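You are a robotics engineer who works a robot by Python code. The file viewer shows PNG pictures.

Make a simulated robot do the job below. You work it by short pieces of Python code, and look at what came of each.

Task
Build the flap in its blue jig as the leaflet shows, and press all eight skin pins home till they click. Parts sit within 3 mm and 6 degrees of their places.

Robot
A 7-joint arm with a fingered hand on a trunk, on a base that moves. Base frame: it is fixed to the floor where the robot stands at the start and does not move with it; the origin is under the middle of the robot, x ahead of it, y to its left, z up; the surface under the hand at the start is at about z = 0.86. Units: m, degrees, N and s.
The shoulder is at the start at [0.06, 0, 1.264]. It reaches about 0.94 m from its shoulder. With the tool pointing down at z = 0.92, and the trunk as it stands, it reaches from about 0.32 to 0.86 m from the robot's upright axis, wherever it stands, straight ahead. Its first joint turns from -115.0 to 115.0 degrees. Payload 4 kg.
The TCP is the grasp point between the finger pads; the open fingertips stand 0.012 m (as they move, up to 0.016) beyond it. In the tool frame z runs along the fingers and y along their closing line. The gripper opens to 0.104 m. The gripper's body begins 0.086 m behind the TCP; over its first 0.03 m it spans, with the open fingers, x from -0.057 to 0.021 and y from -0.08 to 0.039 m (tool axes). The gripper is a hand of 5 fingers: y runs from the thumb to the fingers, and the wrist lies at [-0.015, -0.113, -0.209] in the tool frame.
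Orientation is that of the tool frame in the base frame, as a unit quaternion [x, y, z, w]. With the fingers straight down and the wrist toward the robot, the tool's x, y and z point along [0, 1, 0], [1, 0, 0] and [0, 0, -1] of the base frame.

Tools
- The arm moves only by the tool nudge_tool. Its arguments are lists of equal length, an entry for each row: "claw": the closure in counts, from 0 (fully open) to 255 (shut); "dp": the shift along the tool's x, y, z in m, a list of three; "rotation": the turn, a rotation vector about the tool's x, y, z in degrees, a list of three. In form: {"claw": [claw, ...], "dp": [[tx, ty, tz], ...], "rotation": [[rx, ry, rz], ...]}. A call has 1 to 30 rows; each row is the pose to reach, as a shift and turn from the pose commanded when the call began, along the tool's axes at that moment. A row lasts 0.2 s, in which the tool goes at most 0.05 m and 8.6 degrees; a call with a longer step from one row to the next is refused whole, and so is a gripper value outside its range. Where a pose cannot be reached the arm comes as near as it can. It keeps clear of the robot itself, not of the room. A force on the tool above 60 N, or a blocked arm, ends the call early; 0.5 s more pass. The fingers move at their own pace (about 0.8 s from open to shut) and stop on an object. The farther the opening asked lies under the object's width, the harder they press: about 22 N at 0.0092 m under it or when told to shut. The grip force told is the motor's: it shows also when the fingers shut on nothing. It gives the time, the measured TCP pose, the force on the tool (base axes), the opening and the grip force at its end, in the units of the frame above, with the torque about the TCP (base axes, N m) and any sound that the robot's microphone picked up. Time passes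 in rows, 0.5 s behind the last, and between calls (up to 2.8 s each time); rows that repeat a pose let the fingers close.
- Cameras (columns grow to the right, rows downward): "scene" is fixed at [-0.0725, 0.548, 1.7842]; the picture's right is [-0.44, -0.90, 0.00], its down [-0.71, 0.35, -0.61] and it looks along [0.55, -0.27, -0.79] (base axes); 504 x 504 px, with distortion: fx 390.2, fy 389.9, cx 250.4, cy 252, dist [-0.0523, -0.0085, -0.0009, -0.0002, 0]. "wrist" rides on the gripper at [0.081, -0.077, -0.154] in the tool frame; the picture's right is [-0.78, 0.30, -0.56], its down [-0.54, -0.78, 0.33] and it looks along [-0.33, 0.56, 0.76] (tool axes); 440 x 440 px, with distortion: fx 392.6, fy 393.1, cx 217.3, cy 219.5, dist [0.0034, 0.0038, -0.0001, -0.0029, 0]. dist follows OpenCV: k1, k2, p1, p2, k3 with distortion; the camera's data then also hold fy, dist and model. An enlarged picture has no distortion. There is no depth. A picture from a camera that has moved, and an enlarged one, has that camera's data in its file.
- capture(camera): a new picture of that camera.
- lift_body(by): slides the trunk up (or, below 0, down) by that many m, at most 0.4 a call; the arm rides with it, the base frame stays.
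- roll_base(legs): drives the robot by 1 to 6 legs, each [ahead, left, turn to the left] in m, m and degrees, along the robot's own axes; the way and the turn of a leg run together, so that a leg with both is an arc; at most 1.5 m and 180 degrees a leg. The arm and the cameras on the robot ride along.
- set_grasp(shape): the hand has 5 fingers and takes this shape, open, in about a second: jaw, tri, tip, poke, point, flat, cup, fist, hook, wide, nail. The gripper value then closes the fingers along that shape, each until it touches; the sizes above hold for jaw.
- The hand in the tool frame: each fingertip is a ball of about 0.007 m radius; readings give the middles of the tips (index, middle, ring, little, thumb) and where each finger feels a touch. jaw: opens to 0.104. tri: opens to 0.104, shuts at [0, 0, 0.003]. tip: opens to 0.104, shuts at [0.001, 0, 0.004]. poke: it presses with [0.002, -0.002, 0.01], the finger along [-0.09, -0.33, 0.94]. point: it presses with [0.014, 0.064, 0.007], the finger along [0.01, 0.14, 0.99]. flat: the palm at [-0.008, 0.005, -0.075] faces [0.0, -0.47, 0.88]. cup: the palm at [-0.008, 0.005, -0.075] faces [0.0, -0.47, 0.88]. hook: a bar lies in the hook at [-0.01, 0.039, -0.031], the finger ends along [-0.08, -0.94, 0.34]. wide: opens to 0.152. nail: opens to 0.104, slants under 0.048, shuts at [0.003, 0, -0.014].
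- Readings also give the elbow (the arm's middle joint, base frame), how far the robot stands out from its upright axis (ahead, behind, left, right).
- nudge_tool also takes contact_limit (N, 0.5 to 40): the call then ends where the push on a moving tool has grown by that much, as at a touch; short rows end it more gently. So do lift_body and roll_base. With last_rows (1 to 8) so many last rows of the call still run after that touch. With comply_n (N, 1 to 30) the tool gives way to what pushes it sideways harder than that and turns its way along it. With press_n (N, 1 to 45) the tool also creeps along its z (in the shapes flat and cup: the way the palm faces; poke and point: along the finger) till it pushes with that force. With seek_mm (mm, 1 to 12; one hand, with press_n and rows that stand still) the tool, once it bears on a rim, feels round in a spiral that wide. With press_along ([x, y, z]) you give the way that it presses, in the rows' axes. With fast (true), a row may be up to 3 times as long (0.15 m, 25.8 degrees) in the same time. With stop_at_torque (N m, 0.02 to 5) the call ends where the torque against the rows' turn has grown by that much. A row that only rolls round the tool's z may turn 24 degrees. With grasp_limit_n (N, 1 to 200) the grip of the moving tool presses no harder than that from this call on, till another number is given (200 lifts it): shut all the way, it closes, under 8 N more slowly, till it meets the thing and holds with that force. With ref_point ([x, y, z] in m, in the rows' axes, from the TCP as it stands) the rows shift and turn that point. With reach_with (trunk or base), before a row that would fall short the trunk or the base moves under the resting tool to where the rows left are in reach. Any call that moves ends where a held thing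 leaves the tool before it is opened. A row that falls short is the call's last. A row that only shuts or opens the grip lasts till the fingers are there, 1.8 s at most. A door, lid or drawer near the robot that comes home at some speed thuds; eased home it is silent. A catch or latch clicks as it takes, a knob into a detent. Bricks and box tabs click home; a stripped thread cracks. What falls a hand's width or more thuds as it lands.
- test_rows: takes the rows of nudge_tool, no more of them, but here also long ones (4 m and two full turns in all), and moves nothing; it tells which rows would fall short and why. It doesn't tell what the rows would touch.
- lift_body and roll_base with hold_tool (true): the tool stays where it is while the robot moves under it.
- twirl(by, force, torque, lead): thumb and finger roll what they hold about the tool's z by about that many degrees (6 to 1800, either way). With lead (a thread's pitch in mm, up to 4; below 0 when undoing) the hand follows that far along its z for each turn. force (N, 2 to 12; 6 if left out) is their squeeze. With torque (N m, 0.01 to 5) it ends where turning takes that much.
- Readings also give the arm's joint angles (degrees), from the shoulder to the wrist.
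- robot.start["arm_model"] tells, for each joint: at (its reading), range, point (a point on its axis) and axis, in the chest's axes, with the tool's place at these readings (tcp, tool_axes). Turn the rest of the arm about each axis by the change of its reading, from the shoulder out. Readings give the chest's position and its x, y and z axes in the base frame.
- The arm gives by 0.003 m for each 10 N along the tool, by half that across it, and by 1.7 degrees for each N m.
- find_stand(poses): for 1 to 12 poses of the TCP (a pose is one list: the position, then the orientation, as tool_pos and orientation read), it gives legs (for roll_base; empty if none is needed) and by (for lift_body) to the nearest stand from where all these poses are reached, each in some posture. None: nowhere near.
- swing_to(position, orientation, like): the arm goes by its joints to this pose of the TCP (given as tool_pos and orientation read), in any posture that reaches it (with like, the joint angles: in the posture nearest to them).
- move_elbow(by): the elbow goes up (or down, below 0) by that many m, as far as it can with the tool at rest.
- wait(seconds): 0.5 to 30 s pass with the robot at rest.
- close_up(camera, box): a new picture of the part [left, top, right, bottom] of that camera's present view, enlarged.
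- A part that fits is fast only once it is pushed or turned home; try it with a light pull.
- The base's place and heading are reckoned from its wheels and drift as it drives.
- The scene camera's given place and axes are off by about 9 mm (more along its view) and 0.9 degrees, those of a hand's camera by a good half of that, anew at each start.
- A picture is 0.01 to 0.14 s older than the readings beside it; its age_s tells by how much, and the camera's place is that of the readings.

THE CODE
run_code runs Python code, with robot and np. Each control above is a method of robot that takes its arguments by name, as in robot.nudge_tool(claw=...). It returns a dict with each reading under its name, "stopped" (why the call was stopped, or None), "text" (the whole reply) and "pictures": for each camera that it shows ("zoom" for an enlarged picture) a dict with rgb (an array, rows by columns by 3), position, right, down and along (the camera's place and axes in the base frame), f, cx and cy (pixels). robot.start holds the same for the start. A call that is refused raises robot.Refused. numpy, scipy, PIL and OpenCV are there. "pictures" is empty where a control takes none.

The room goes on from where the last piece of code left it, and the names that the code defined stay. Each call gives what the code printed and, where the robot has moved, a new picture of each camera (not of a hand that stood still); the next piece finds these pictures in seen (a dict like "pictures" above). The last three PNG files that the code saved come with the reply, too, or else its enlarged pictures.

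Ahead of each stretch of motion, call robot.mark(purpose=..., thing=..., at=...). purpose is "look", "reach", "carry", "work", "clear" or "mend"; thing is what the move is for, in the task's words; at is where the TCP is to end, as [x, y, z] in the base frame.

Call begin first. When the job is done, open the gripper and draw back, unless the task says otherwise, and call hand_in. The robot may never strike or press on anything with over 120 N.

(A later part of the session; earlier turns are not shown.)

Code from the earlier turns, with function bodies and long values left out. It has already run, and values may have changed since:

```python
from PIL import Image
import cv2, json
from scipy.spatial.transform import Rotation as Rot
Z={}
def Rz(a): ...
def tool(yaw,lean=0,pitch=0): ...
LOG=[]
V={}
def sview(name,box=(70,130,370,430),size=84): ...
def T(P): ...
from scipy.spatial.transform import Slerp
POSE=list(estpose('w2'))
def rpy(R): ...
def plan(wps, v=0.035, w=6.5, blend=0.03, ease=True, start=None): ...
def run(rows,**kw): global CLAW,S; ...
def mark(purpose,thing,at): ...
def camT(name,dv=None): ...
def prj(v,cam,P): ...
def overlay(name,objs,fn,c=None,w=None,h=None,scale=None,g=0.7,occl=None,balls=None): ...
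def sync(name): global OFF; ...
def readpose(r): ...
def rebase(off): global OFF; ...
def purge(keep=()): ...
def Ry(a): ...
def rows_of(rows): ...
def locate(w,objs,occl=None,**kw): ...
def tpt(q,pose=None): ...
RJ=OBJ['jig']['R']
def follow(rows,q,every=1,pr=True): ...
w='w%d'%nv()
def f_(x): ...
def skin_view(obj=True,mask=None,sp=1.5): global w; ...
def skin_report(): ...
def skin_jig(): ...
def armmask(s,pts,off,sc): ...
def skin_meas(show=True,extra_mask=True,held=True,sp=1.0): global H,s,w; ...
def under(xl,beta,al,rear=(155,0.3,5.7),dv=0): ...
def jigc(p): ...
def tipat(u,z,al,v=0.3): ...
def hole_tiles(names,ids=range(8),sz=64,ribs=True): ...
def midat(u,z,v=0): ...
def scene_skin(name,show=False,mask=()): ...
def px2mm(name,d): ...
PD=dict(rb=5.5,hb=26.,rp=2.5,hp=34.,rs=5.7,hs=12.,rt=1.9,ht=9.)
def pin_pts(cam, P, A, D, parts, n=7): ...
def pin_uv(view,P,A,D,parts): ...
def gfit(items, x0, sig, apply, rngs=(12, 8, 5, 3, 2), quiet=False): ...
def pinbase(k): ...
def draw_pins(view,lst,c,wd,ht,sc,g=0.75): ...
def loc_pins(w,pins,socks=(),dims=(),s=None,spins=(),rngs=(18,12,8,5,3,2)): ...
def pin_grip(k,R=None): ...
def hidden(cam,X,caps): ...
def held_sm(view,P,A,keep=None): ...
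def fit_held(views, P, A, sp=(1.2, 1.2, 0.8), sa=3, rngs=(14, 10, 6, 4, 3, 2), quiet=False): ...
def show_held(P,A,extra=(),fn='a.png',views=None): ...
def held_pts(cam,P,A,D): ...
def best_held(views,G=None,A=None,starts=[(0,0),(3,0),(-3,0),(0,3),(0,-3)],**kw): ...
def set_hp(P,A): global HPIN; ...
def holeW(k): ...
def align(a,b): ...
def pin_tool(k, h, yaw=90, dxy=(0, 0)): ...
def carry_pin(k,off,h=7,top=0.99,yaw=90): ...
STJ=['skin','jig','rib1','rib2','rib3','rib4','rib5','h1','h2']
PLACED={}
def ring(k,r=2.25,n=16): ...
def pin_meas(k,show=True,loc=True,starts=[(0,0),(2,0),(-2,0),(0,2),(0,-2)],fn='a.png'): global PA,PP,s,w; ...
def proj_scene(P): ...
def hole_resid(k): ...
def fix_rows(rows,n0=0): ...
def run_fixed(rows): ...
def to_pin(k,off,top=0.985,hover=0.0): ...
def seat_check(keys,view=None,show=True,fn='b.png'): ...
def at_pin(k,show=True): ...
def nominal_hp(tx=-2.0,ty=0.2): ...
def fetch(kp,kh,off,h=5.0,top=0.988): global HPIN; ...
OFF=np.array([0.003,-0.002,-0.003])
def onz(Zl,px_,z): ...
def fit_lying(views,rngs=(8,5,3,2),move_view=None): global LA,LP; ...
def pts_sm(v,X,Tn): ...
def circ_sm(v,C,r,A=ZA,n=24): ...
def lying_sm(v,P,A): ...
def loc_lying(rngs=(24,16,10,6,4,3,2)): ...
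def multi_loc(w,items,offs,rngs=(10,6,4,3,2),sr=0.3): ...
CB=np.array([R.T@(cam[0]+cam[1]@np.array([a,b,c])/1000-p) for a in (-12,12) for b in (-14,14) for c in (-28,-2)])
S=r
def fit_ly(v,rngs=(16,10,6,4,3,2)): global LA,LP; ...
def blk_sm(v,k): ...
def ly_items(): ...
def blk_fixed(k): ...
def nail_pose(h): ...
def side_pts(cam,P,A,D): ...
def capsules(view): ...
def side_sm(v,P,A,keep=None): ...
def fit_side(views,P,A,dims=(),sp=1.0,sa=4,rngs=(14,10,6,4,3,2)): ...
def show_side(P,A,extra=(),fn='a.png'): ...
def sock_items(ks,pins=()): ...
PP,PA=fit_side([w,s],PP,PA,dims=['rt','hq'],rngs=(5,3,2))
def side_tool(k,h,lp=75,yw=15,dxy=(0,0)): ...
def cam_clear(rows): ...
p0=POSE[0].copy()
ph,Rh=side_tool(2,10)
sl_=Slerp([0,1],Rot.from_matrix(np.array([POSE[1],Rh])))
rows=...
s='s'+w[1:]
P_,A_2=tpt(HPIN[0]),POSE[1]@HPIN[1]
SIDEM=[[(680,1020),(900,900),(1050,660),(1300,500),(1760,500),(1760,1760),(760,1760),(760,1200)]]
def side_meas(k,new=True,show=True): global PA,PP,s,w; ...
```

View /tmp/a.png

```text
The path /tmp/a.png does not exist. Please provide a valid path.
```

```python
import os; print(os.getcwd())
e=side_meas(2)
print(POSE[0], side_tool(2,11.2)[0], rpy(side_tool(2,11.2)[1]@POSE[1].T))
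```

```text
/workdir/runs/start0
w161/skin 296/331 0.28  w161/jig 131/203 0.79  w161/silver 226/340 0.41  w161/rib1 136/211 0.87  w161/rib3 64/113 0.76  w161/rib5 23/31 0.58  w161/h1 96/236 0.65
w161 corr [-3.6  1.2  0.1] [ 0.57 -0.32  0.75] sd [0.04 0.05 0.02]
 score 0.78 tool vs plan mm [0.38 0.7  0.54] deg [ 0.03 -0.39  0.18]
gfit inliers 55/65 med 0.54
grip pt [  1.89  -2.78 -12.21] axis [-0.998  0.025 -0.052] tip [ 29.35  -3.45 -10.78] sd [0.51 0.1  0.15] [0.4 1.1] {}
tip rel hole [ 0.79  0.39 11.39] tilt [10.7 -4. ] OFF [-0.0036  0.0012  0.0001]
[0.6135 0.3661 0.9551] [0.613  0.3661 0.9547] [-1.101   0.6583 -0.567 ]
at 429 s; pictures: a.png, b.png
```

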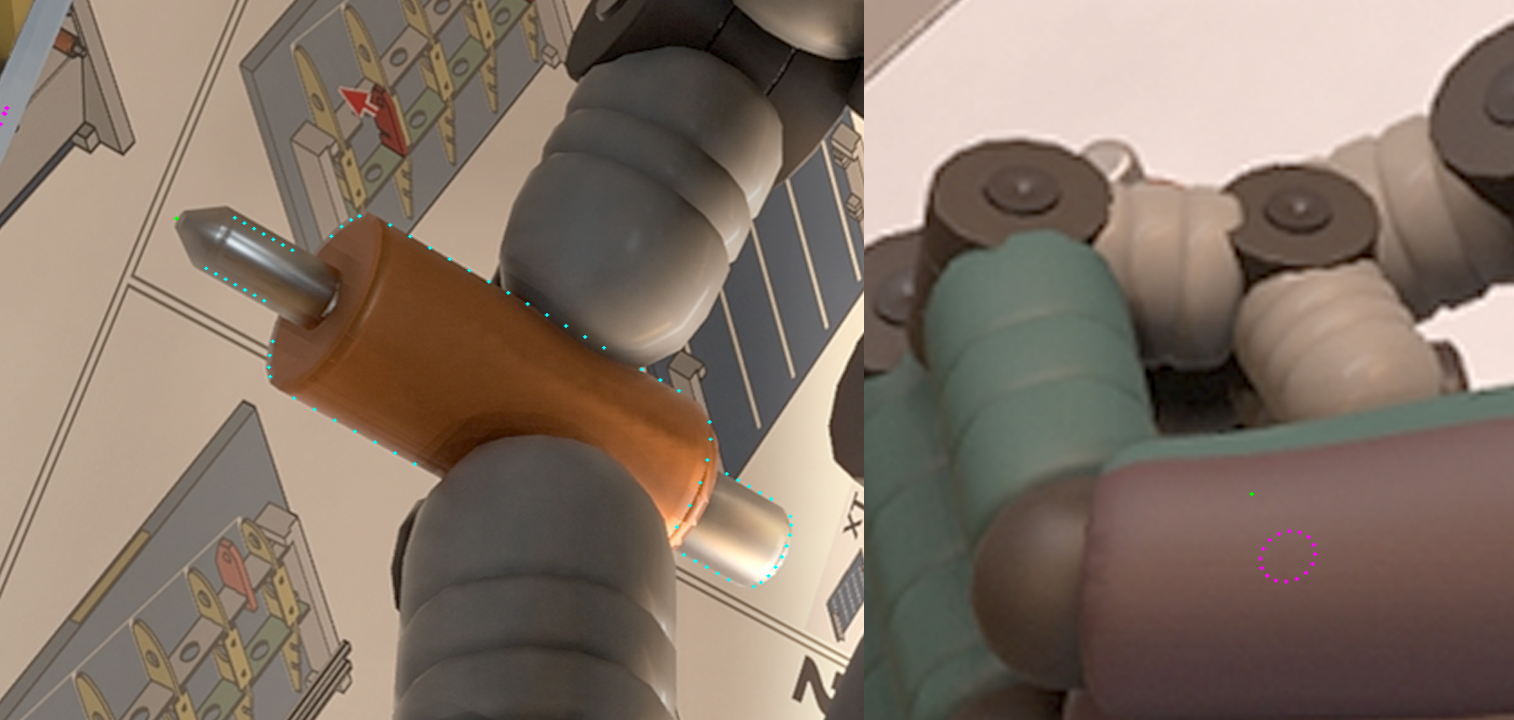

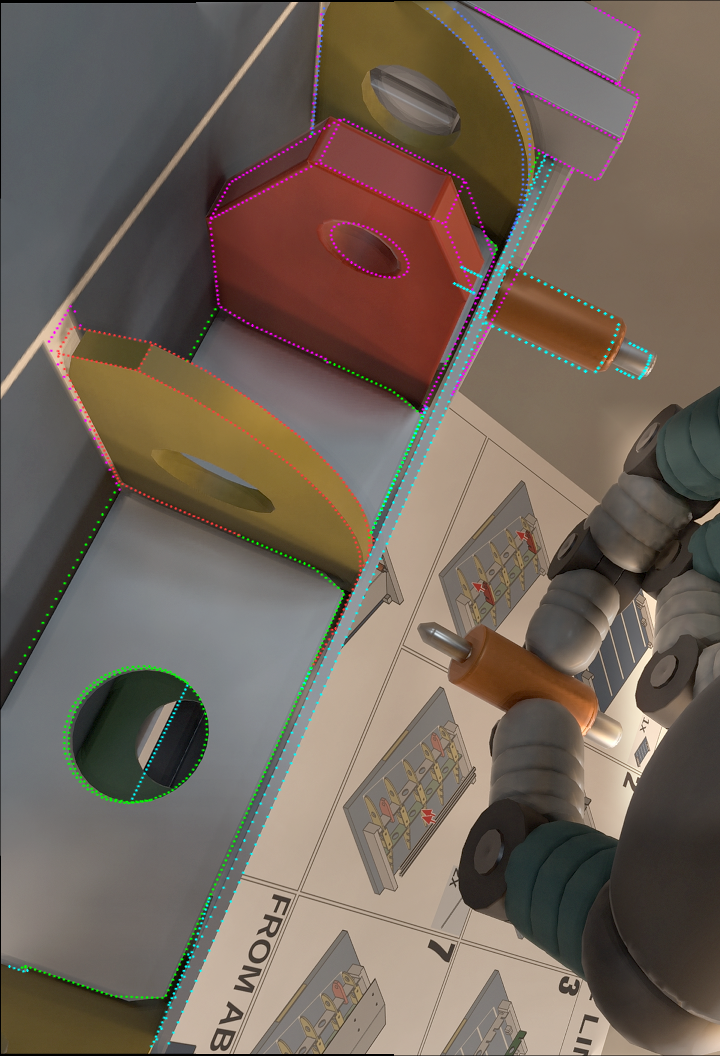

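```python
p_,R_=side_tool(2,0); ax=RJ.T@(R_@HPIN[1]); sl=ax[:2]/ax[2]; print(sl)
rows=[]
for h in (8,5,3,1.5,0,-1.5,-3,-4.2):
    d=np.array([0.25,0.25])+sl*(min(h,0)+1.0)
    p,R=side_tool(2,h,dxy=d); rows.append((p,R,255))
print(cam_clear(rows))
mark('carry','skin pin',rows[-1][0])
r=run(rows,contact_limit=3)
print(r['text'][:600])
```

```text
[ 0.201 -0.054]
0.021
t 431.0 | stopped: None | read-est mm [-0.6 -0.9  1.8] deg [-0.71  0.57 -0.65] | at [0.6126 0.3665 0.9393] | F [0.5 0.3 2.4] M [ 0.04  0.03 -0.02] | open 0.0059 grip 3.8
    fingertips: [[0.0043, 0.0087, -0.0143], [-0.0088, -0.0029, -0.0569], [-0.0247, -0.0048, -0.0638], [-0.0356, -0.0056, -0.0694], [0.0021, -0.0129, -0.0149]] | touch: [[0.003, 0.0031, -0.0122], -, -, -, [0.0018, -0.0066, -0.0126]] | joint angles: [-17.1, 78.3, 47.3, 101.9, 13.2, -81.7, -127.1] | joints allow a turn about the tool's z of: [60.0, -40.0]
clock: 431.0
tool_pos: [0.3993, 0.5936, 0.941]
orientation: [-0.063, 0.793, 0.054, 0.604]
force: [0.3, 0.5, 2.4]
torque: [0.02, 0.04, -0.02]
opening: 0.0059
grip_force: 3.8
shape: nail
fingertips: [[0.0043, 0.0087, -0.0143], [-0.0088, -0.0029, -0.0569], [-0.0247, -0.0048, -0.0638], [-0.0356, -0.0056, -0.0694], [0.0021, -0.0129, -0.0149]]
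touch: [[0.003, 0.0031, -0.0122], -, -, -, [0.0018, -0.0066, -0.0126]]
joint angles: [-17.1, 78.3, 47.3, 101.9, 13.2, -81.7, -127.1]
elbow: [0.4069, 0.275, 1.2534]
joints allow a turn about the tool's z of: [60.0, -40.0]
trunk travel left (down, up): [-0.762,
at 431 s; pictures: scene, wrist
```

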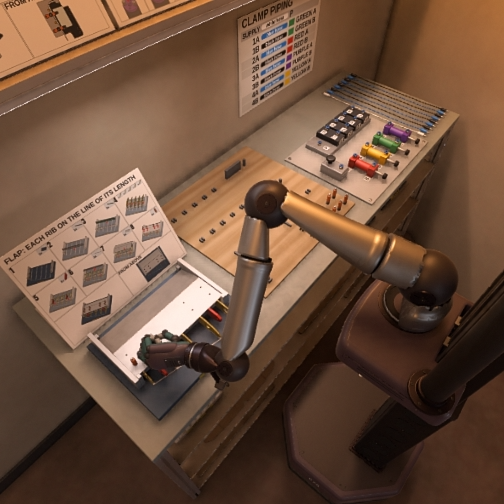

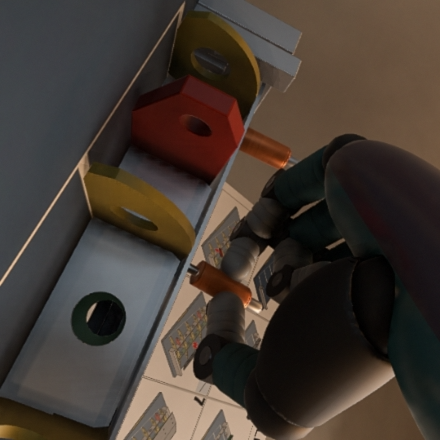

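```python
e=side_meas(2)
z=robot.close_up(camera='wrist',box=[160,225,280,345])['pictures']['zoom']['rgb']; Image.fromarray(z).save('c.png')
```

```text
w162/skin 110/192 0.36  w162/jig 177/222 0.34  w162/silver 216/354 1.06  w162/rib1 109/166 0.86  w162/rib3 62/149 0.65  w162/rib5 26/36 0.54  w162/h1 83/226 1.02
w162 corr [-2.5  0.4 -0.4] [0.59 0.06 0.7 ] sd [0.04 0.05 0.04]
 score 0.74 tool vs plan mm [ 0.73  0.16 -0.94] deg [-0.09  0.55  0.09]
gfit inliers 51/62 med 0.43
grip pt [  1.33  -2.97 -12.67] axis [-0.997 -0.015 -0.081] tip [ 28.73  -2.57 -10.44] sd [0.48 0.09 0.12] [0.4 1.1] {}
tip rel hole [ 0.23  0.35 -2.66] tilt [ 9.6 -4.7] OFF [-0.0025  0.0004 -0.0004]
at 431 s; pictures: a.png, b.png, c.png
```

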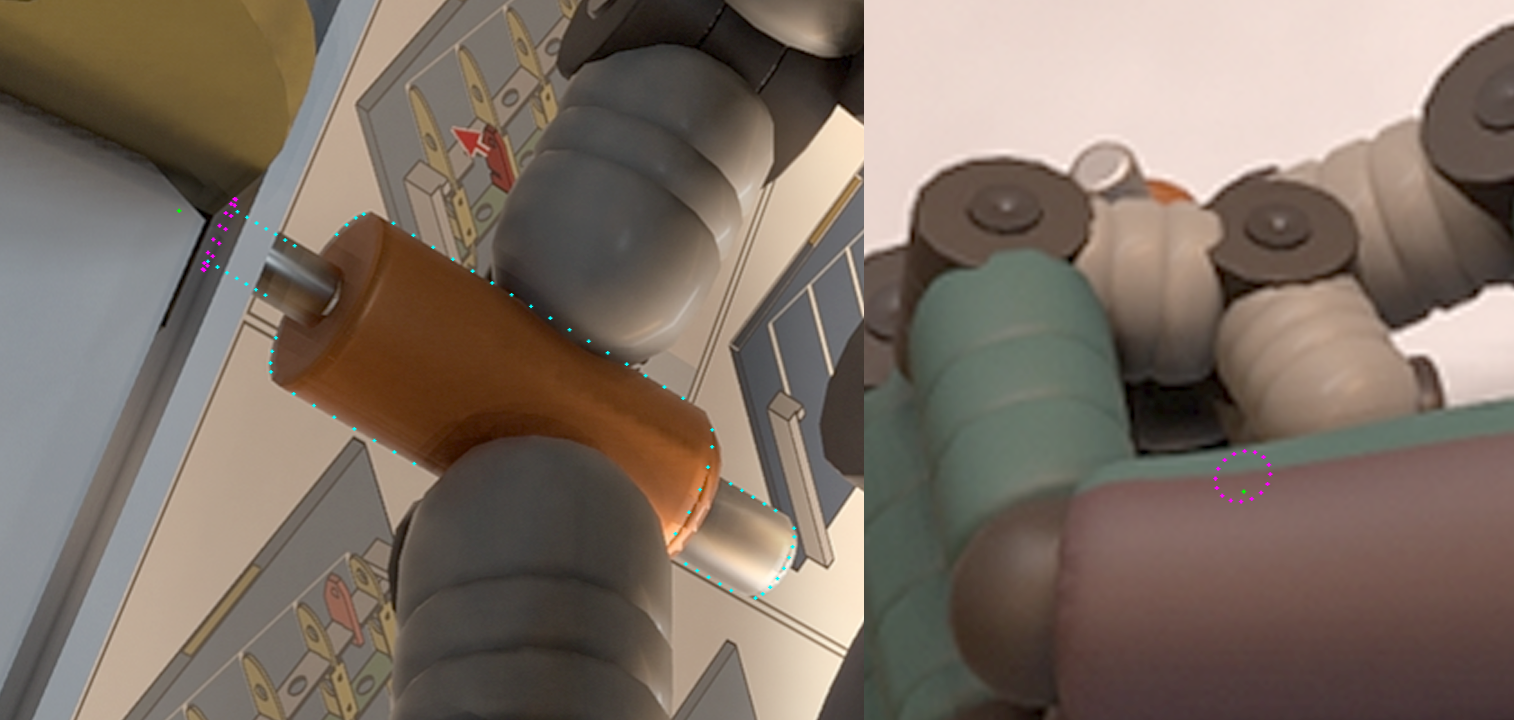

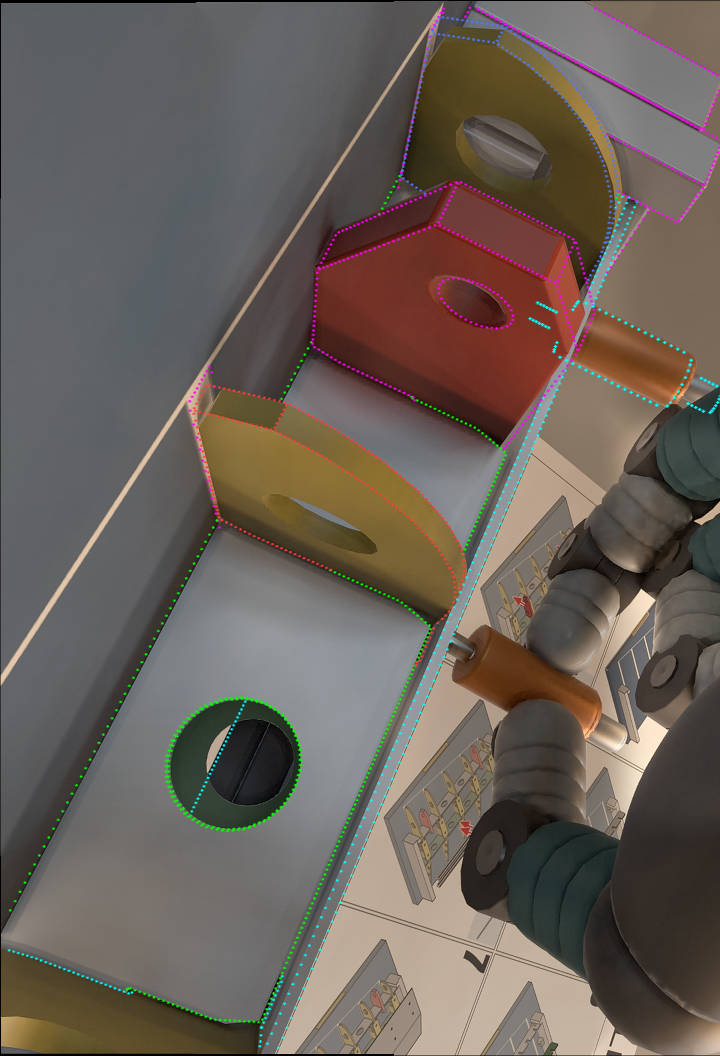

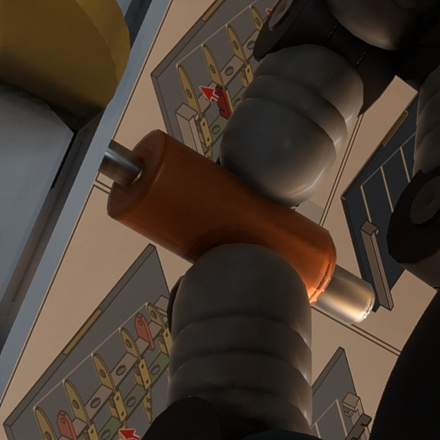

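```python
G=PP+PA*0.0168; g_t=POSE[1].T@(G-POSE[0]); print((RJ.T@(G-holeW(2))*1000).round(2), g_t*1000)
# orientation: remove skew along the pinch line only
R1=POSE[1].copy(); yv=R1[:,1]; a=PA; yh=np.r_[yv[:2],0]; yh/=np.linalg.norm(yh)
print('pinch axis',yv,'pin.pinch',np.degrees(np.arcsin(a@yv)))
Rn=side_tool(2,0)[1]; print(rpy(Rn@R1.T))
g0=RJ.T@(G-holeW(2))*1000
sl_=Slerp([0,1],Rot.from_matrix(np.array([R1,Rn])))
rows=[]
for f,dz in ((0.25,0),(0.5,-0.2),(0.75,-0.5),(1.0,-1.0),(1.0,-1.8)):
    R=sl_(f).as_matrix(); g=holeW(2)+RJ@np.r_[g0[:2]*(1-f)+np.array([-0.2,0.1])*f,g0[2]+dz]/1000
    rows.append((g-R@g_t,R,255))
print(cam_clear(rows))
mark('work','skin pin',rows[-1][0])
r=run(rows,contact_limit=4)
e=side_meas(2)
```

```text
[ 4.74 -1.84 23.67] [  2.0248  -2.9631 -12.6138]
pinch axis [0.2623 0.9648 0.0201] pin.pinch -0.845781674717461
[-2.0477  0.0223  0.3609]
0.024
t 432.4 | stopped: None | read-est mm [-0.6  0.2 -2. ] deg [-0.4  -0.2  -0.63] | at [0.6078 0.3677 0.9384] | F [ 0.9 -0.4  3.6] M [0.03 0.07 0.01] | open 0.0054 grip 4.9
    fingertips: [[0.0043, 0.0087, -0.0143], [-0.0088, -0.0029, -0.0569], [-0.0247, -0.0048, -0.0638], [-0.0356, -0.0056, -0.0694], [0.0021, -0.0129, -0.0149]] | touch: [[0.0021, 0.0032, -0.0104], -, -, -, [0.001, -0.0069, -0.0117]] | joint angles: [-17.7, 79.1, 47.5, 101.7, 13.5, -82.1, -129.0] | joints allow a turn about the tool's z of: [60.0, -40.0]
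w163/skin 178/183 0.51  w163/jig 202/237 0.15  w163/silver 153/341 0.94  w163/rib1 83/145 1.00  w163/rib3 52/143 1.11  w163/rib5 20/37 0.67  w163/h1 70/211 1.22
w163 corr [-3.   0.3  0.7] [0.58 0.26 0.62] sd [0.05 0.08 0.04]
 score 0.75 tool vs plan mm [-0.6   0.23  1.46] deg [ 0.2  -0.03  0.01]
gfit inliers 36/43 med 0.67
grip pt [  0.24  -2.71 -13.4 ] axis [-0.997  0.029 -0.074] tip [ 27.65  -3.5  -11.37] sd [0.59 0.13 0.19] [0.6 1.8] {}
tip rel hole [-6.73  1.14 -3.74] tilt [10.7 -0.5] OFF [-0.003   0.0003  0.0007]
at 432 s; pictures: scene, wrist, a.png, b.png
```

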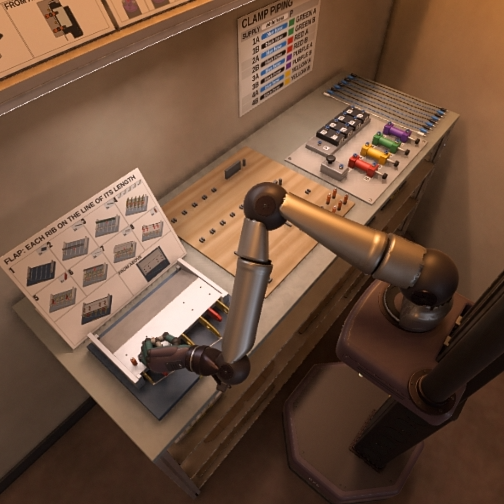

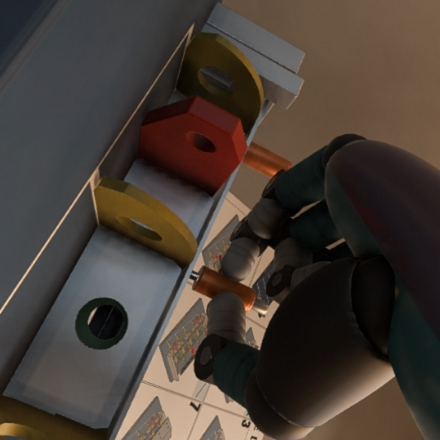

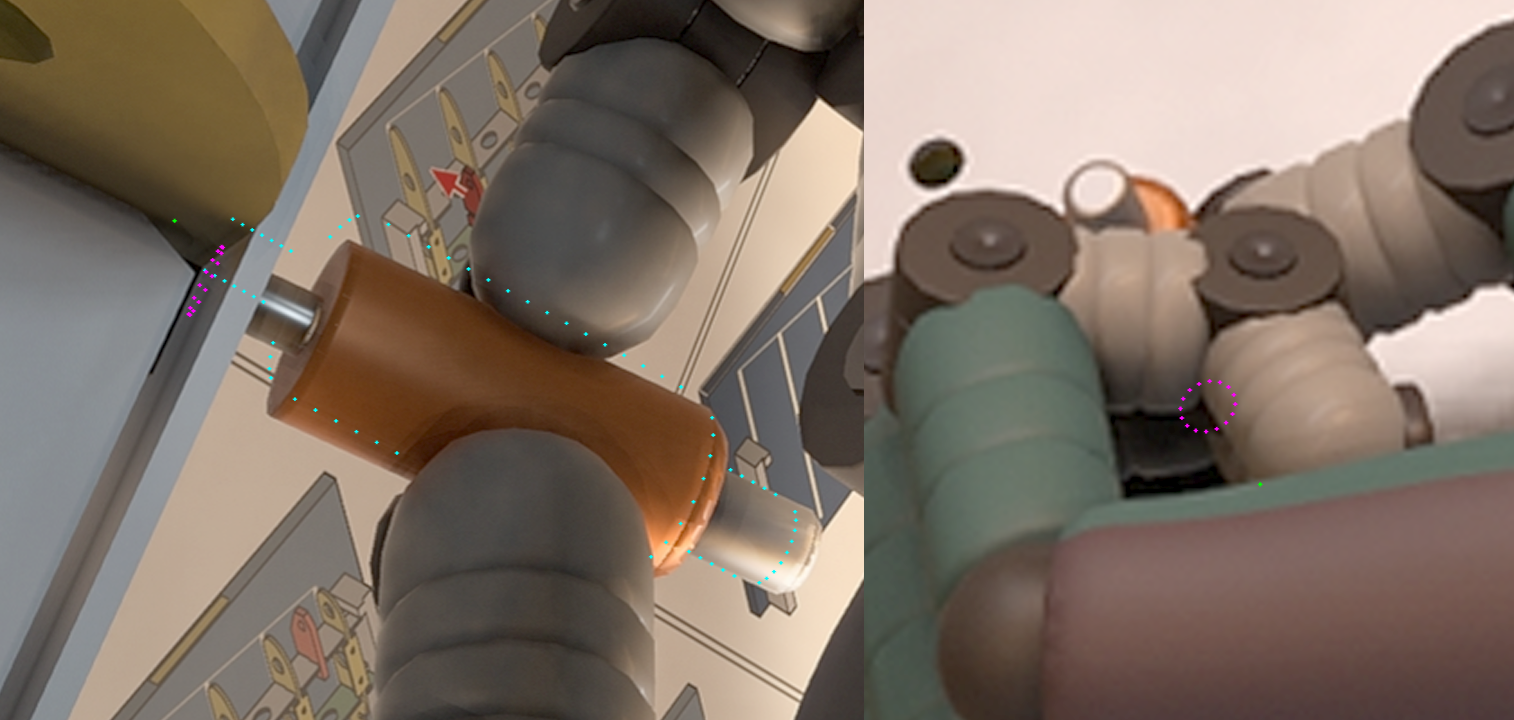

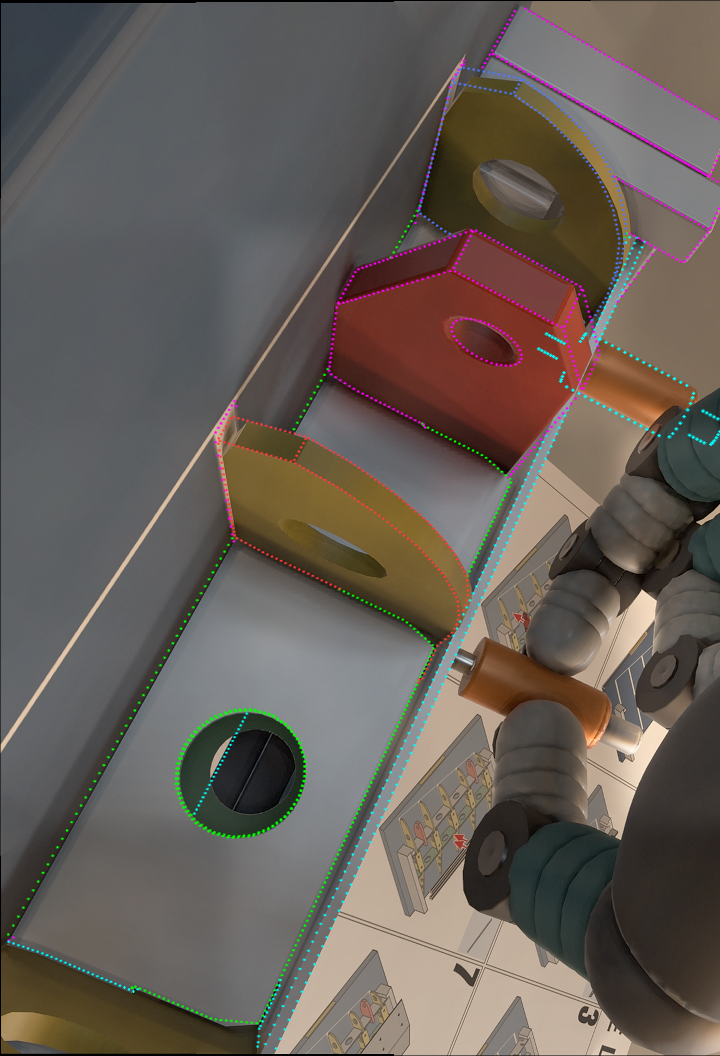

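```python
skin_view(mask=SIDEM); s='s'+w[1:]; sview(s,(125,320,185,380),size=60); V[s]['mask']=[]
locate(w,['skin','jig','silver','rib1','rib3','rib5','h1'],sp=2,sr=0.35,occl=['green']); sync(w); V[w]['mask']=[]
for h0 in (6.5,7.5):
    PP,PA=fit_side([w],holeW(2)+RJ[:,2]*h0/1000,RJ[:,2],sp=1.2,sa=4,rngs=(30,20,14,10,6,4,3,2))
    e=RJ.T@(PP-PA*PD['ht']/1000-holeW(2))*1000; print('tip rel hole',e.round(2),'tilt',np.degrees(RJ.T@PA)[:2].round(1),'OFF',OFF.round(4))
show_side(PP,PA,[ring(2)])
```

```text
w164/skin 176/183 0.53  w164/jig 197/238 0.19  w164/silver 174/342 0.62  w164/rib1 73/146 1.14  w164/rib3 53/143 1.25  w164/rib5 36/37 0.44  w164/h1 90/213 1.05
w164 corr [-2.7  0.6  0.7] [0.59 0.27 0.71] sd [0.04 0.05 0.04]
 score 0.76 tool vs plan mm [0.33 0.24 0.03] deg [0.01 0.01 0.1 ]
gfit inliers 52/58 med 0.50
grip pt [ -0.63  -3.27 -13.06] axis [-0.962 -0.006 -0.274] tip [25.81 -3.1  -5.52] sd [0.55 0.11 0.14] [0.4 1.3] {}
tip rel hole [-0.38  0.18 -3.42] tilt [-1.   0.5] OFF [-0.0027  0.0006  0.0007]
gfit inliers 48/51 med 0.35
grip pt [ -1.96  -2.59 -11.89] axis [-0.97   0.01  -0.242] tip [24.72 -2.86 -5.24] sd [0.67 0.14 0.2 ] [0.5 1.3] {}
tip rel hole [ 0.22  0.28 -2.44] tilt [1. 1.] OFF [-0.0027  0.0006  0.0007]
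at 432 s; pictures: a.png
```

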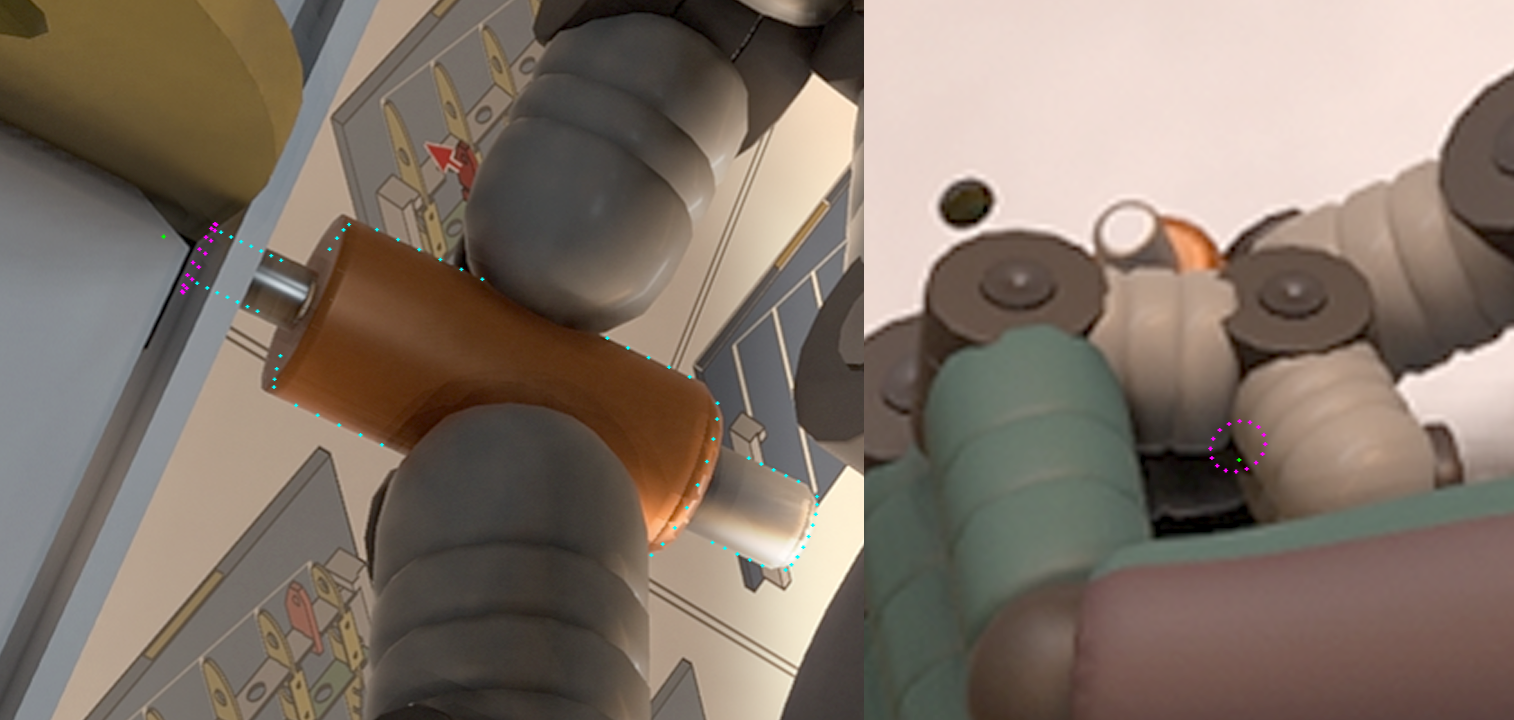

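```python
set_hp(PP,PA)
for i,L in enumerate(LOG):
    s_=L['S']
    if s_['clock']>370: print(i,s_['clock'],np.round(T(s_['tool_pos']),4),L['target'][0].round(4),s_['force'],s_['opening'],s_['grip_force'],s_['stopped'],{k:(v if k!='press_along' else '') for k,v in L['kw'].items()},s_.get('heard'))
print(holeW(3),holeW(2))
```

```text
167 372.6 [0.5948 0.4291 0.9583] [0.5933 0.4321 0.9537] [0.0, 0.3, -0.5] 0.0042 7.3 None {} None
168 373.9 [0.5984 0.4322 0.951 ] [0.593  0.4322 0.9483] [-1.2, -0.1, -0.3] 0.0042 7.6 None {} None
169 375.8 [0.5995 0.4319 0.9429] [0.5927 0.4321 0.936 ] [0.6, -0.1, -0.3] 0.0038 10.2 stopped in row 7: the force on the tool changed by as much as was asked; the commanded pose now lies on the row's line, as far along as the tool got {'contact_limit': 4} None
170 377.7 [0.5988 0.4321 0.9358] [0.5931 0.4325 0.9415] [1.0, -0.4, 8.1] 0.0032 14.1 None {'press_n': 12, 'press_along': '', 'grasp_limit_n': 14} snap
171 379.1 [0.5975 0.4311 0.9328] [0.5949 0.4333 0.9357] [-0.3, 0.4, 0.3] 0.0185 0.0 None {} None
172 385.4 [ 0.5589 -0.3363  0.914 ] [ 0.5594 -0.3364  0.9106] [-0.2, -0.2, 0.5] 0.0191 0.1 None {} None
173 387.7 [ 0.5573 -0.3342  0.9012] [ 0.5618 -0.3361  0.8977] [-0.2, -0.7, 0.4] 0.0014 7.3 None {'grasp_limit_n': 10} None
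174 390.3 [ 0.5731 -0.2012  0.98  ] [0.6243 0.4314 0.9541] [0.2, -0.3, 0.3] 0.0002 9.0 stopped in row 11: the held thing left the tool; the commanded pose is now the measured one {} None
175 394.9 [ 0.5934 -0.2393  0.8988] [ 0.596  -0.239   0.8956] [0.9, -1.1, -0.5] 0.0207 0.1 None {} None
176 396.2 [ 0.5953 -0.2388  0.8834] [ 0.595  -0.2386  0.8783] [-0.1, 0.3, -0.3] 0.0194 0.1 None {} None
177 397.1 [ 0.5952 -0.2389  0.8821] [ 0.5951 -0.2384  0.8774] [0.6, -0.1, 1.5] 0.0194 0.2 None {'press_n': 1.5, 'press_along': ''} None
178 399.0 [ 0.5953 -0.2389  0.8824] [ 0.5954 -0.2389  0.8765] [0.2, -0.9, 2.4] 0.0041 4.4 None {'press_n': 1.2, 'press_along': '', 'grasp_limit_n': 7} None
179 400.4 [ 0.5954 -0.2389  0.8949] [ 0.5955 -0.2389  0.8968] [-0.3, -0.4, 0.4] 0.0001 5.0 stopped in row 4: the held thing left the tool; the commanded pose is now the measured one {} None
180 403.7 [ 0.5923 -0.2573  0.8834] [ 0.5935 -0.2564  0.8778] [-0.1, 0.2, 0.6] 0.0163 0.0 None {} None
181 406.2 [ 0.595  -0.2564  0.9293] [ 0.596 -0.255  0.925] [-0.6, 0.3, 0.2] 0.0163 0.0 None {} None
182 418.7 [ 0.5964 -0.2562  0.8671] [ 0.5976 -0.2578  0.8641] [-0.1, -0.6, 0.7] 0.0186 0.1 None {} None
183 419.7 [ 0.597  -0.2579  0.8648] [ 0.5976 -0.2586  0.8641] [0.1, -0.1, -0.3] 0.0185 0.0 None {'press_n': 3} None
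184 421.7 [ 0.596  -0.2587  0.8637] [ 0.5985 -0.2582  0.8623] [-1.7, 0.2, 3.6] 0.0062 5.2 None {'press_n': 3, 'grasp_limit_n': 5} None
185 423.0 [ 0.5954 -0.2566  0.8901] [ 0.5975 -0.259   0.8902] [-0.7, -0.1, -0.1] 0.0054 4.9 None {} None
186 429.1 [0.6171 0.3647 0.9547] [0.6135 0.3667 0.9566] [-0.8, 0.6, -0.1] 0.0059 5.1 None {} None
187 431.0 [0.6156 0.3644 0.941 ] [0.6126 0.3665 0.9393] [0.3, 0.5, 2.4] 0.0059 3.8 None {'contact_limit': 3} None
188 432.4 [0.6097 0.3676 0.9368] [0.6078 0.3677 0.9384] [1.0, 0.0, 3.6] 0.0054 4.9 None {'contact_limit': 4} None
[0.5948 0.4331 0.9179] [0.5949 0.3681 0.9179]
at 432 s; pictures: none, as the robot has not moved
```

```python
def side_meas2(k,rngs=(20,14,10,6,4,3,2),P0=None,A0=None):
    global w,s,PP,PA
    POSE[:]=[readpose(S)[0],POSE[1]]; skin_view(mask=SIDEM); s='s'+w[1:]; sview(s,(125,320,185,380),size=60); V[s]['mask']=[]
    locate(w,['skin','jig','silver','rib1','rib3','rib5','h1'],sp=2,sr=0.35,occl=['green']); sync(w); V[w]['mask']=[]
    PP,PA=fit_side([w],tpt(HPIN[0]) if P0 is None else P0,POSE[1]@HPIN[1] if A0 is None else A0,sp=0.9,sa=3,rngs=rngs); set_hp(PP,PA)
    e=RJ.T@(PP-PA*PD['ht']/1000-holeW(k))*1000; print('tip rel hole',e.round(2),'tilt',np.degrees(RJ.T@PA)[:2].round(1),'OFF',OFF.round(4))
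    show_side(PP,PA,[ring(k)]); purge([w,s]); return e
mark('work','skin pin',POSE[0]-[0,0,0.007])
r=run([(POSE[0].copy(),POSE[1].copy(),255)]*2,grasp_limit_n=14)
e=side_meas2(2)
```

```text
t 433.3 | stopped: None | read-est mm [2.  0.3 1.7] deg [-0.38 -0.26 -0.68] | at [0.6069 0.3684 0.9379] | F [2.1 1.3 3.5] M [ 0.08 -0.   -0.01] | open 0.0031 grip 14.3
    mean force: [0.45, 1.36, 3.48] | fingertips: [[0.0065, 0.008, -0.0139], [-0.0097, -0.0025, -0.0601], [-0.0249, -0.0034, -0.0652], [-0.0372, -0.0055, -0.0711], [0.0019, -0.0122, -0.0157]] | touch: [[0.0089, 0.0035, -0.0079], -, -, -, [0.0074, -0.0068, -0.0083]] | joint angles: [-17.8, 79.1, 47.5, 101.6, 13.4, -82.1, -129.0] | joints allow a turn about the tool's z of: [60.0, -40.0]
w165/skin 166/179 0.50  w165/jig 184/241 0.47  w165/silver 194/354 0.93  w165/rib1 59/148 1.18  w165/rib3 55/148 0.90  w165/rib5 12/33 0.96  w165/h1 98/213 0.91
w165 corr [-2.1  1.2 -0.6] [0.48 0.63 0.55] sd [0.05 0.06 0.06]
 score 0.68 tool vs plan mm [-0.15  1.5  -2.04] deg [ 0.07  0.28 -0.18]
gfit inliers 26/32 med 1.02
grip pt [ -1.27  -2.56 -11.48] axis [-0.961  0.014 -0.275] tip [25.17 -2.93 -3.9 ] sd [0.65 0.18 0.18] [0.7 1.9] {}
tip rel hole [ 3.1   1.79 -3.51] tilt [-0.5  1.6] OFF [-0.0021  0.0012 -0.0006]
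at 433 s; pictures: scene, wrist, a.png
```

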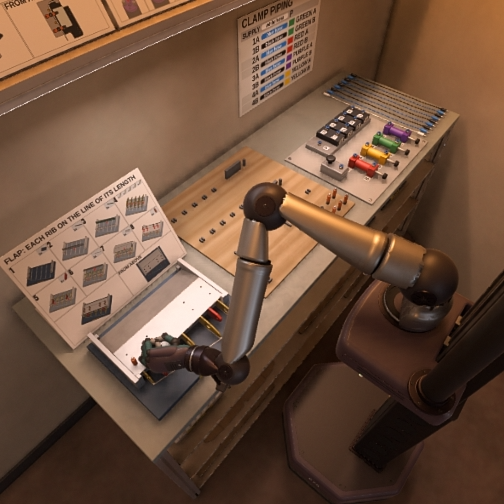

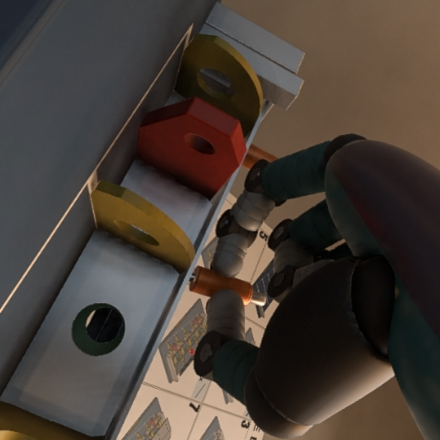

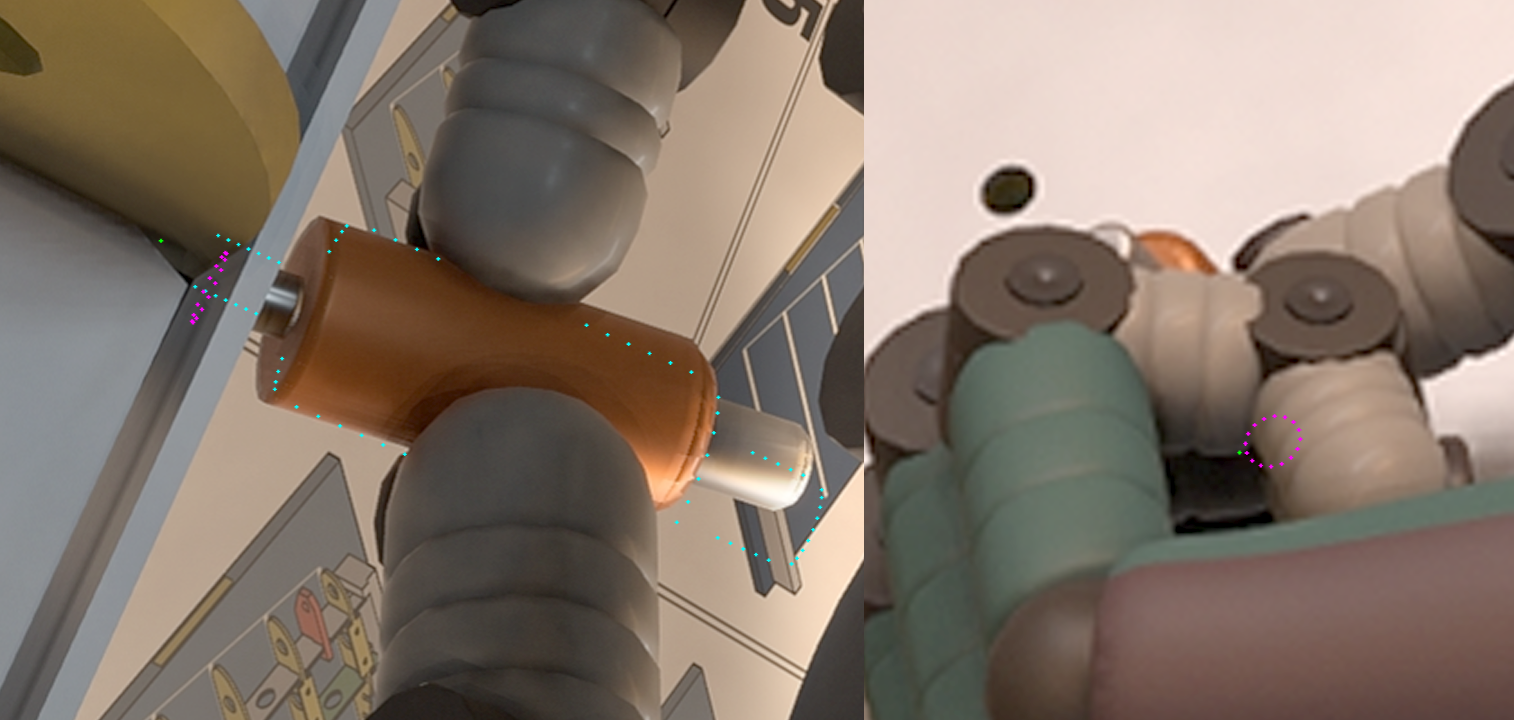

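```python
skin_view(mask=SIDEM); s='s'+w[1:]; sview(s,(125,320,185,380),size=60); V[s]['mask']=[]
locate(w,['skin','jig','silver','rib1','rib3','rib5','h1'],sp=2,sr=0.35,occl=['green']); sync(w); V[w]['mask']=[]
res=[]
for tx,ty,h0 in ((0,7,5.5),(-4,7,5.5),(4,7,5.5),(0,7,6.5),(-4,6,4.5)):
    A0=RJ@np.array([np.radians(tx),np.radians(ty),1]); A0/=np.linalg.norm(A0)
    PP,PA=fit_side([w],holeW(2)+A0*h0/1000,A0,sp=1.2,sa=4,rngs=(30,20,14,10,6,4,3,2))
    e=RJ.T@(PP-PA*PD['ht']/1000-holeW(2))*1000; print('tip rel hole',e.round(2),'tilt',np.degrees(RJ.T@PA)[:2].round(1),'OFF',OFF.round(4)); res.append((PP,PA))
PP,PA=res[0]
show_side(PP,PA,[ring(2)])
im=overlay(w,['skin','jig','silver','rib1','rib3','rib5','h1'],None,(600,880),1200,1760,0.6,g=0.65); Image.fromarray(im).save('b.png')
```

```text
w166/skin 165/179 0.49  w166/jig 182/241 0.50  w166/silver 188/354 0.93  w166/rib1 59/149 1.14  w166/rib3 55/148 0.90  w166/rib5 14/33 0.73  w166/h1 96/213 0.83
w166 corr [-2.1  1.2 -0.7] [0.48 0.66 0.55] sd [0.05 0.06 0.06]
 score 0.69 tool vs plan mm [ 0.01 -0.   -0.02] deg [ 0.    0.03 -0.  ]
gfit inliers 46/58 med 0.87
grip pt [  1.38  -2.52 -13.74] axis [-0.957  0.129 -0.259] tip [27.7  -6.07 -6.61] sd [0.58 0.12 0.14] [0.5 1.5] {}
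tip rel hole [-0.87 -0.42 -5.23] tilt [2.  7.8] OFF [-0.0021  0.0012 -0.0007]
gfit inliers 31/43 med 0.93
grip pt [  1.12  -2.97 -14.73] axis [-0.937  0.098 -0.334] tip [26.9  -5.68 -5.55] sd [0.95 0.21 0.29] [0.8 2.3] {}
tip rel hole [ 0.42 -0.36 -4.74] tilt [-2.7  7.2] OFF [-0.0021  0.0012 -0.0007]
gfit inliers 52/57 med 0.74
grip pt [  1.07  -2.16 -12.97] axis [-0.962  0.143 -0.232] tip [27.52 -6.1  -6.58] sd [0.61 0.13 0.14] [0.4 1.4] {}
tip rel hole [-0.81 -0.47 -5.06] tilt [3.7 8.1] OFF [-0.0021  0.0012 -0.0007]
gfit inliers 37/41 med 0.81
grip pt [ -0.01  -2.14 -13.54] axis [-0.934  0.093 -0.344] tip [25.68 -4.71 -4.09] sd [0.78 0.17 0.2 ] [0.5 1.7] {}
tip rel hole [ 2.34  0.14 -3.95] tilt [-3.4  7.1] OFF [-0.0021  0.0012 -0.0007]
gfit inliers 44/59 med 0.88
grip pt [  1.68  -2.79 -14.  ] axis [-0.943  0.107 -0.316] tip [27.6  -5.73 -5.3 ] sd [0.66 0.15 0.16] [0.5 1.5] {}
tip rel hole [ 0.46 -0.43 -5.47] tilt [-1.6  7.4] OFF [-0.0021  0.0012 -0.0007]
at 433 s; pictures: a.png, b.png
```

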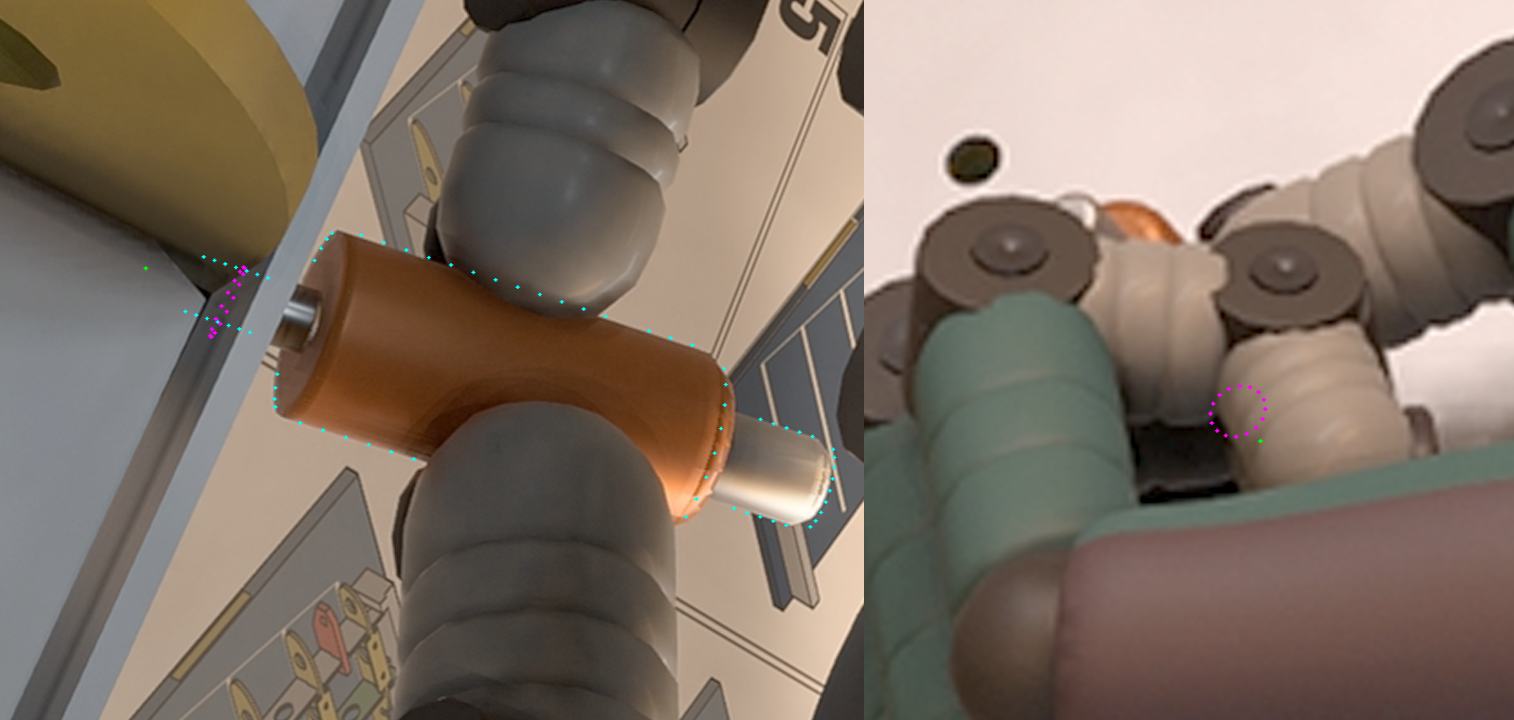

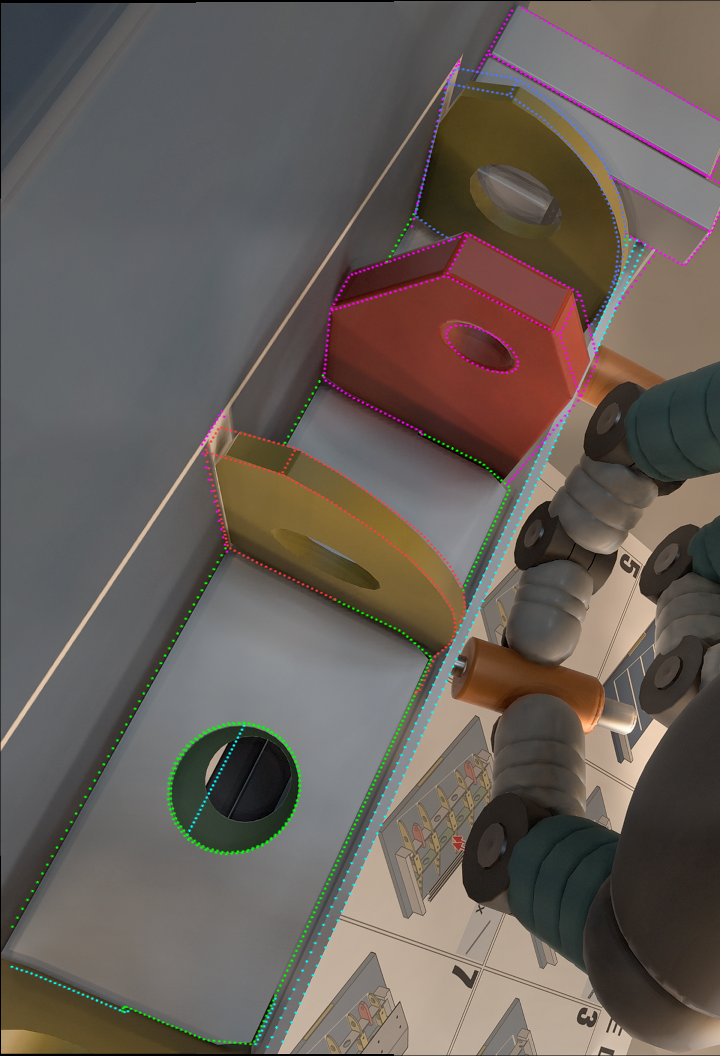

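```python
ims=[]
for i in (0,2,4):
    P_,A_=res[i]; ims.append(draw_pins(s,[(P_,A_,'bpu')],P_+A_*0.03,400,400,1.3))
Image.fromarray(np.hstack(ims)).save('a.png')
print(V[s]['rgb'].shape)
```

```text
(364, 364, 3)
at 433 s; pictures: a.png
```

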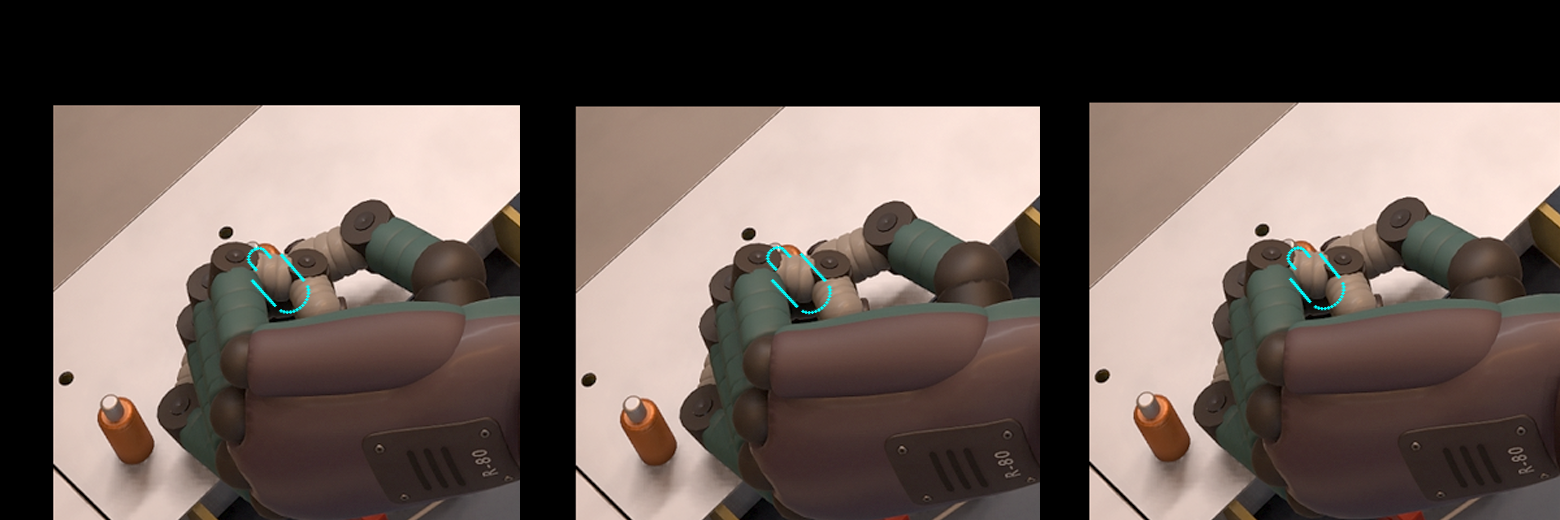

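```python
P_,A_=res[0]
im=draw_pins(s,[(P_,A_,'bpu'),(holeW(3),RJ[:,2],'bpu')],(holeW(2)+holeW(3))/2+[0.015,0,0.02],250,220,5); off=Z['last']['off']
for k in (6,7):
    for p in prj(V[s],camT(s),ring(k))[0]*5+off: cv2.circle(im,tuple(np.round(p*16).astype(int).tolist()),18,(255,0,255),-1,cv2.LINE_AA,4)
Image.fromarray(im).save('a.png'); print(off)
for q in (holeW(2)+RJ[:,2]*0.038,holeW(2)+RJ[:,2]*0.038+RJ[:,0]*0.001,holeW(2)+RJ[:,2]*0.038+RJ[:,1]*0.001,holeW(2)+RJ[:,2]*0.039,P_+A_*0.033): print(prj(V[s],camT(s),q[None])[0][0]*5+off)
```

```text
[ 167. -258.]
[1009.4439  280.9954]
[1001.1679  273.618 ]
[999.9456 289.7641]
[1007.0263  275.4277]
[954.3371 327.3503]
at 433 s; pictures: a.png
```

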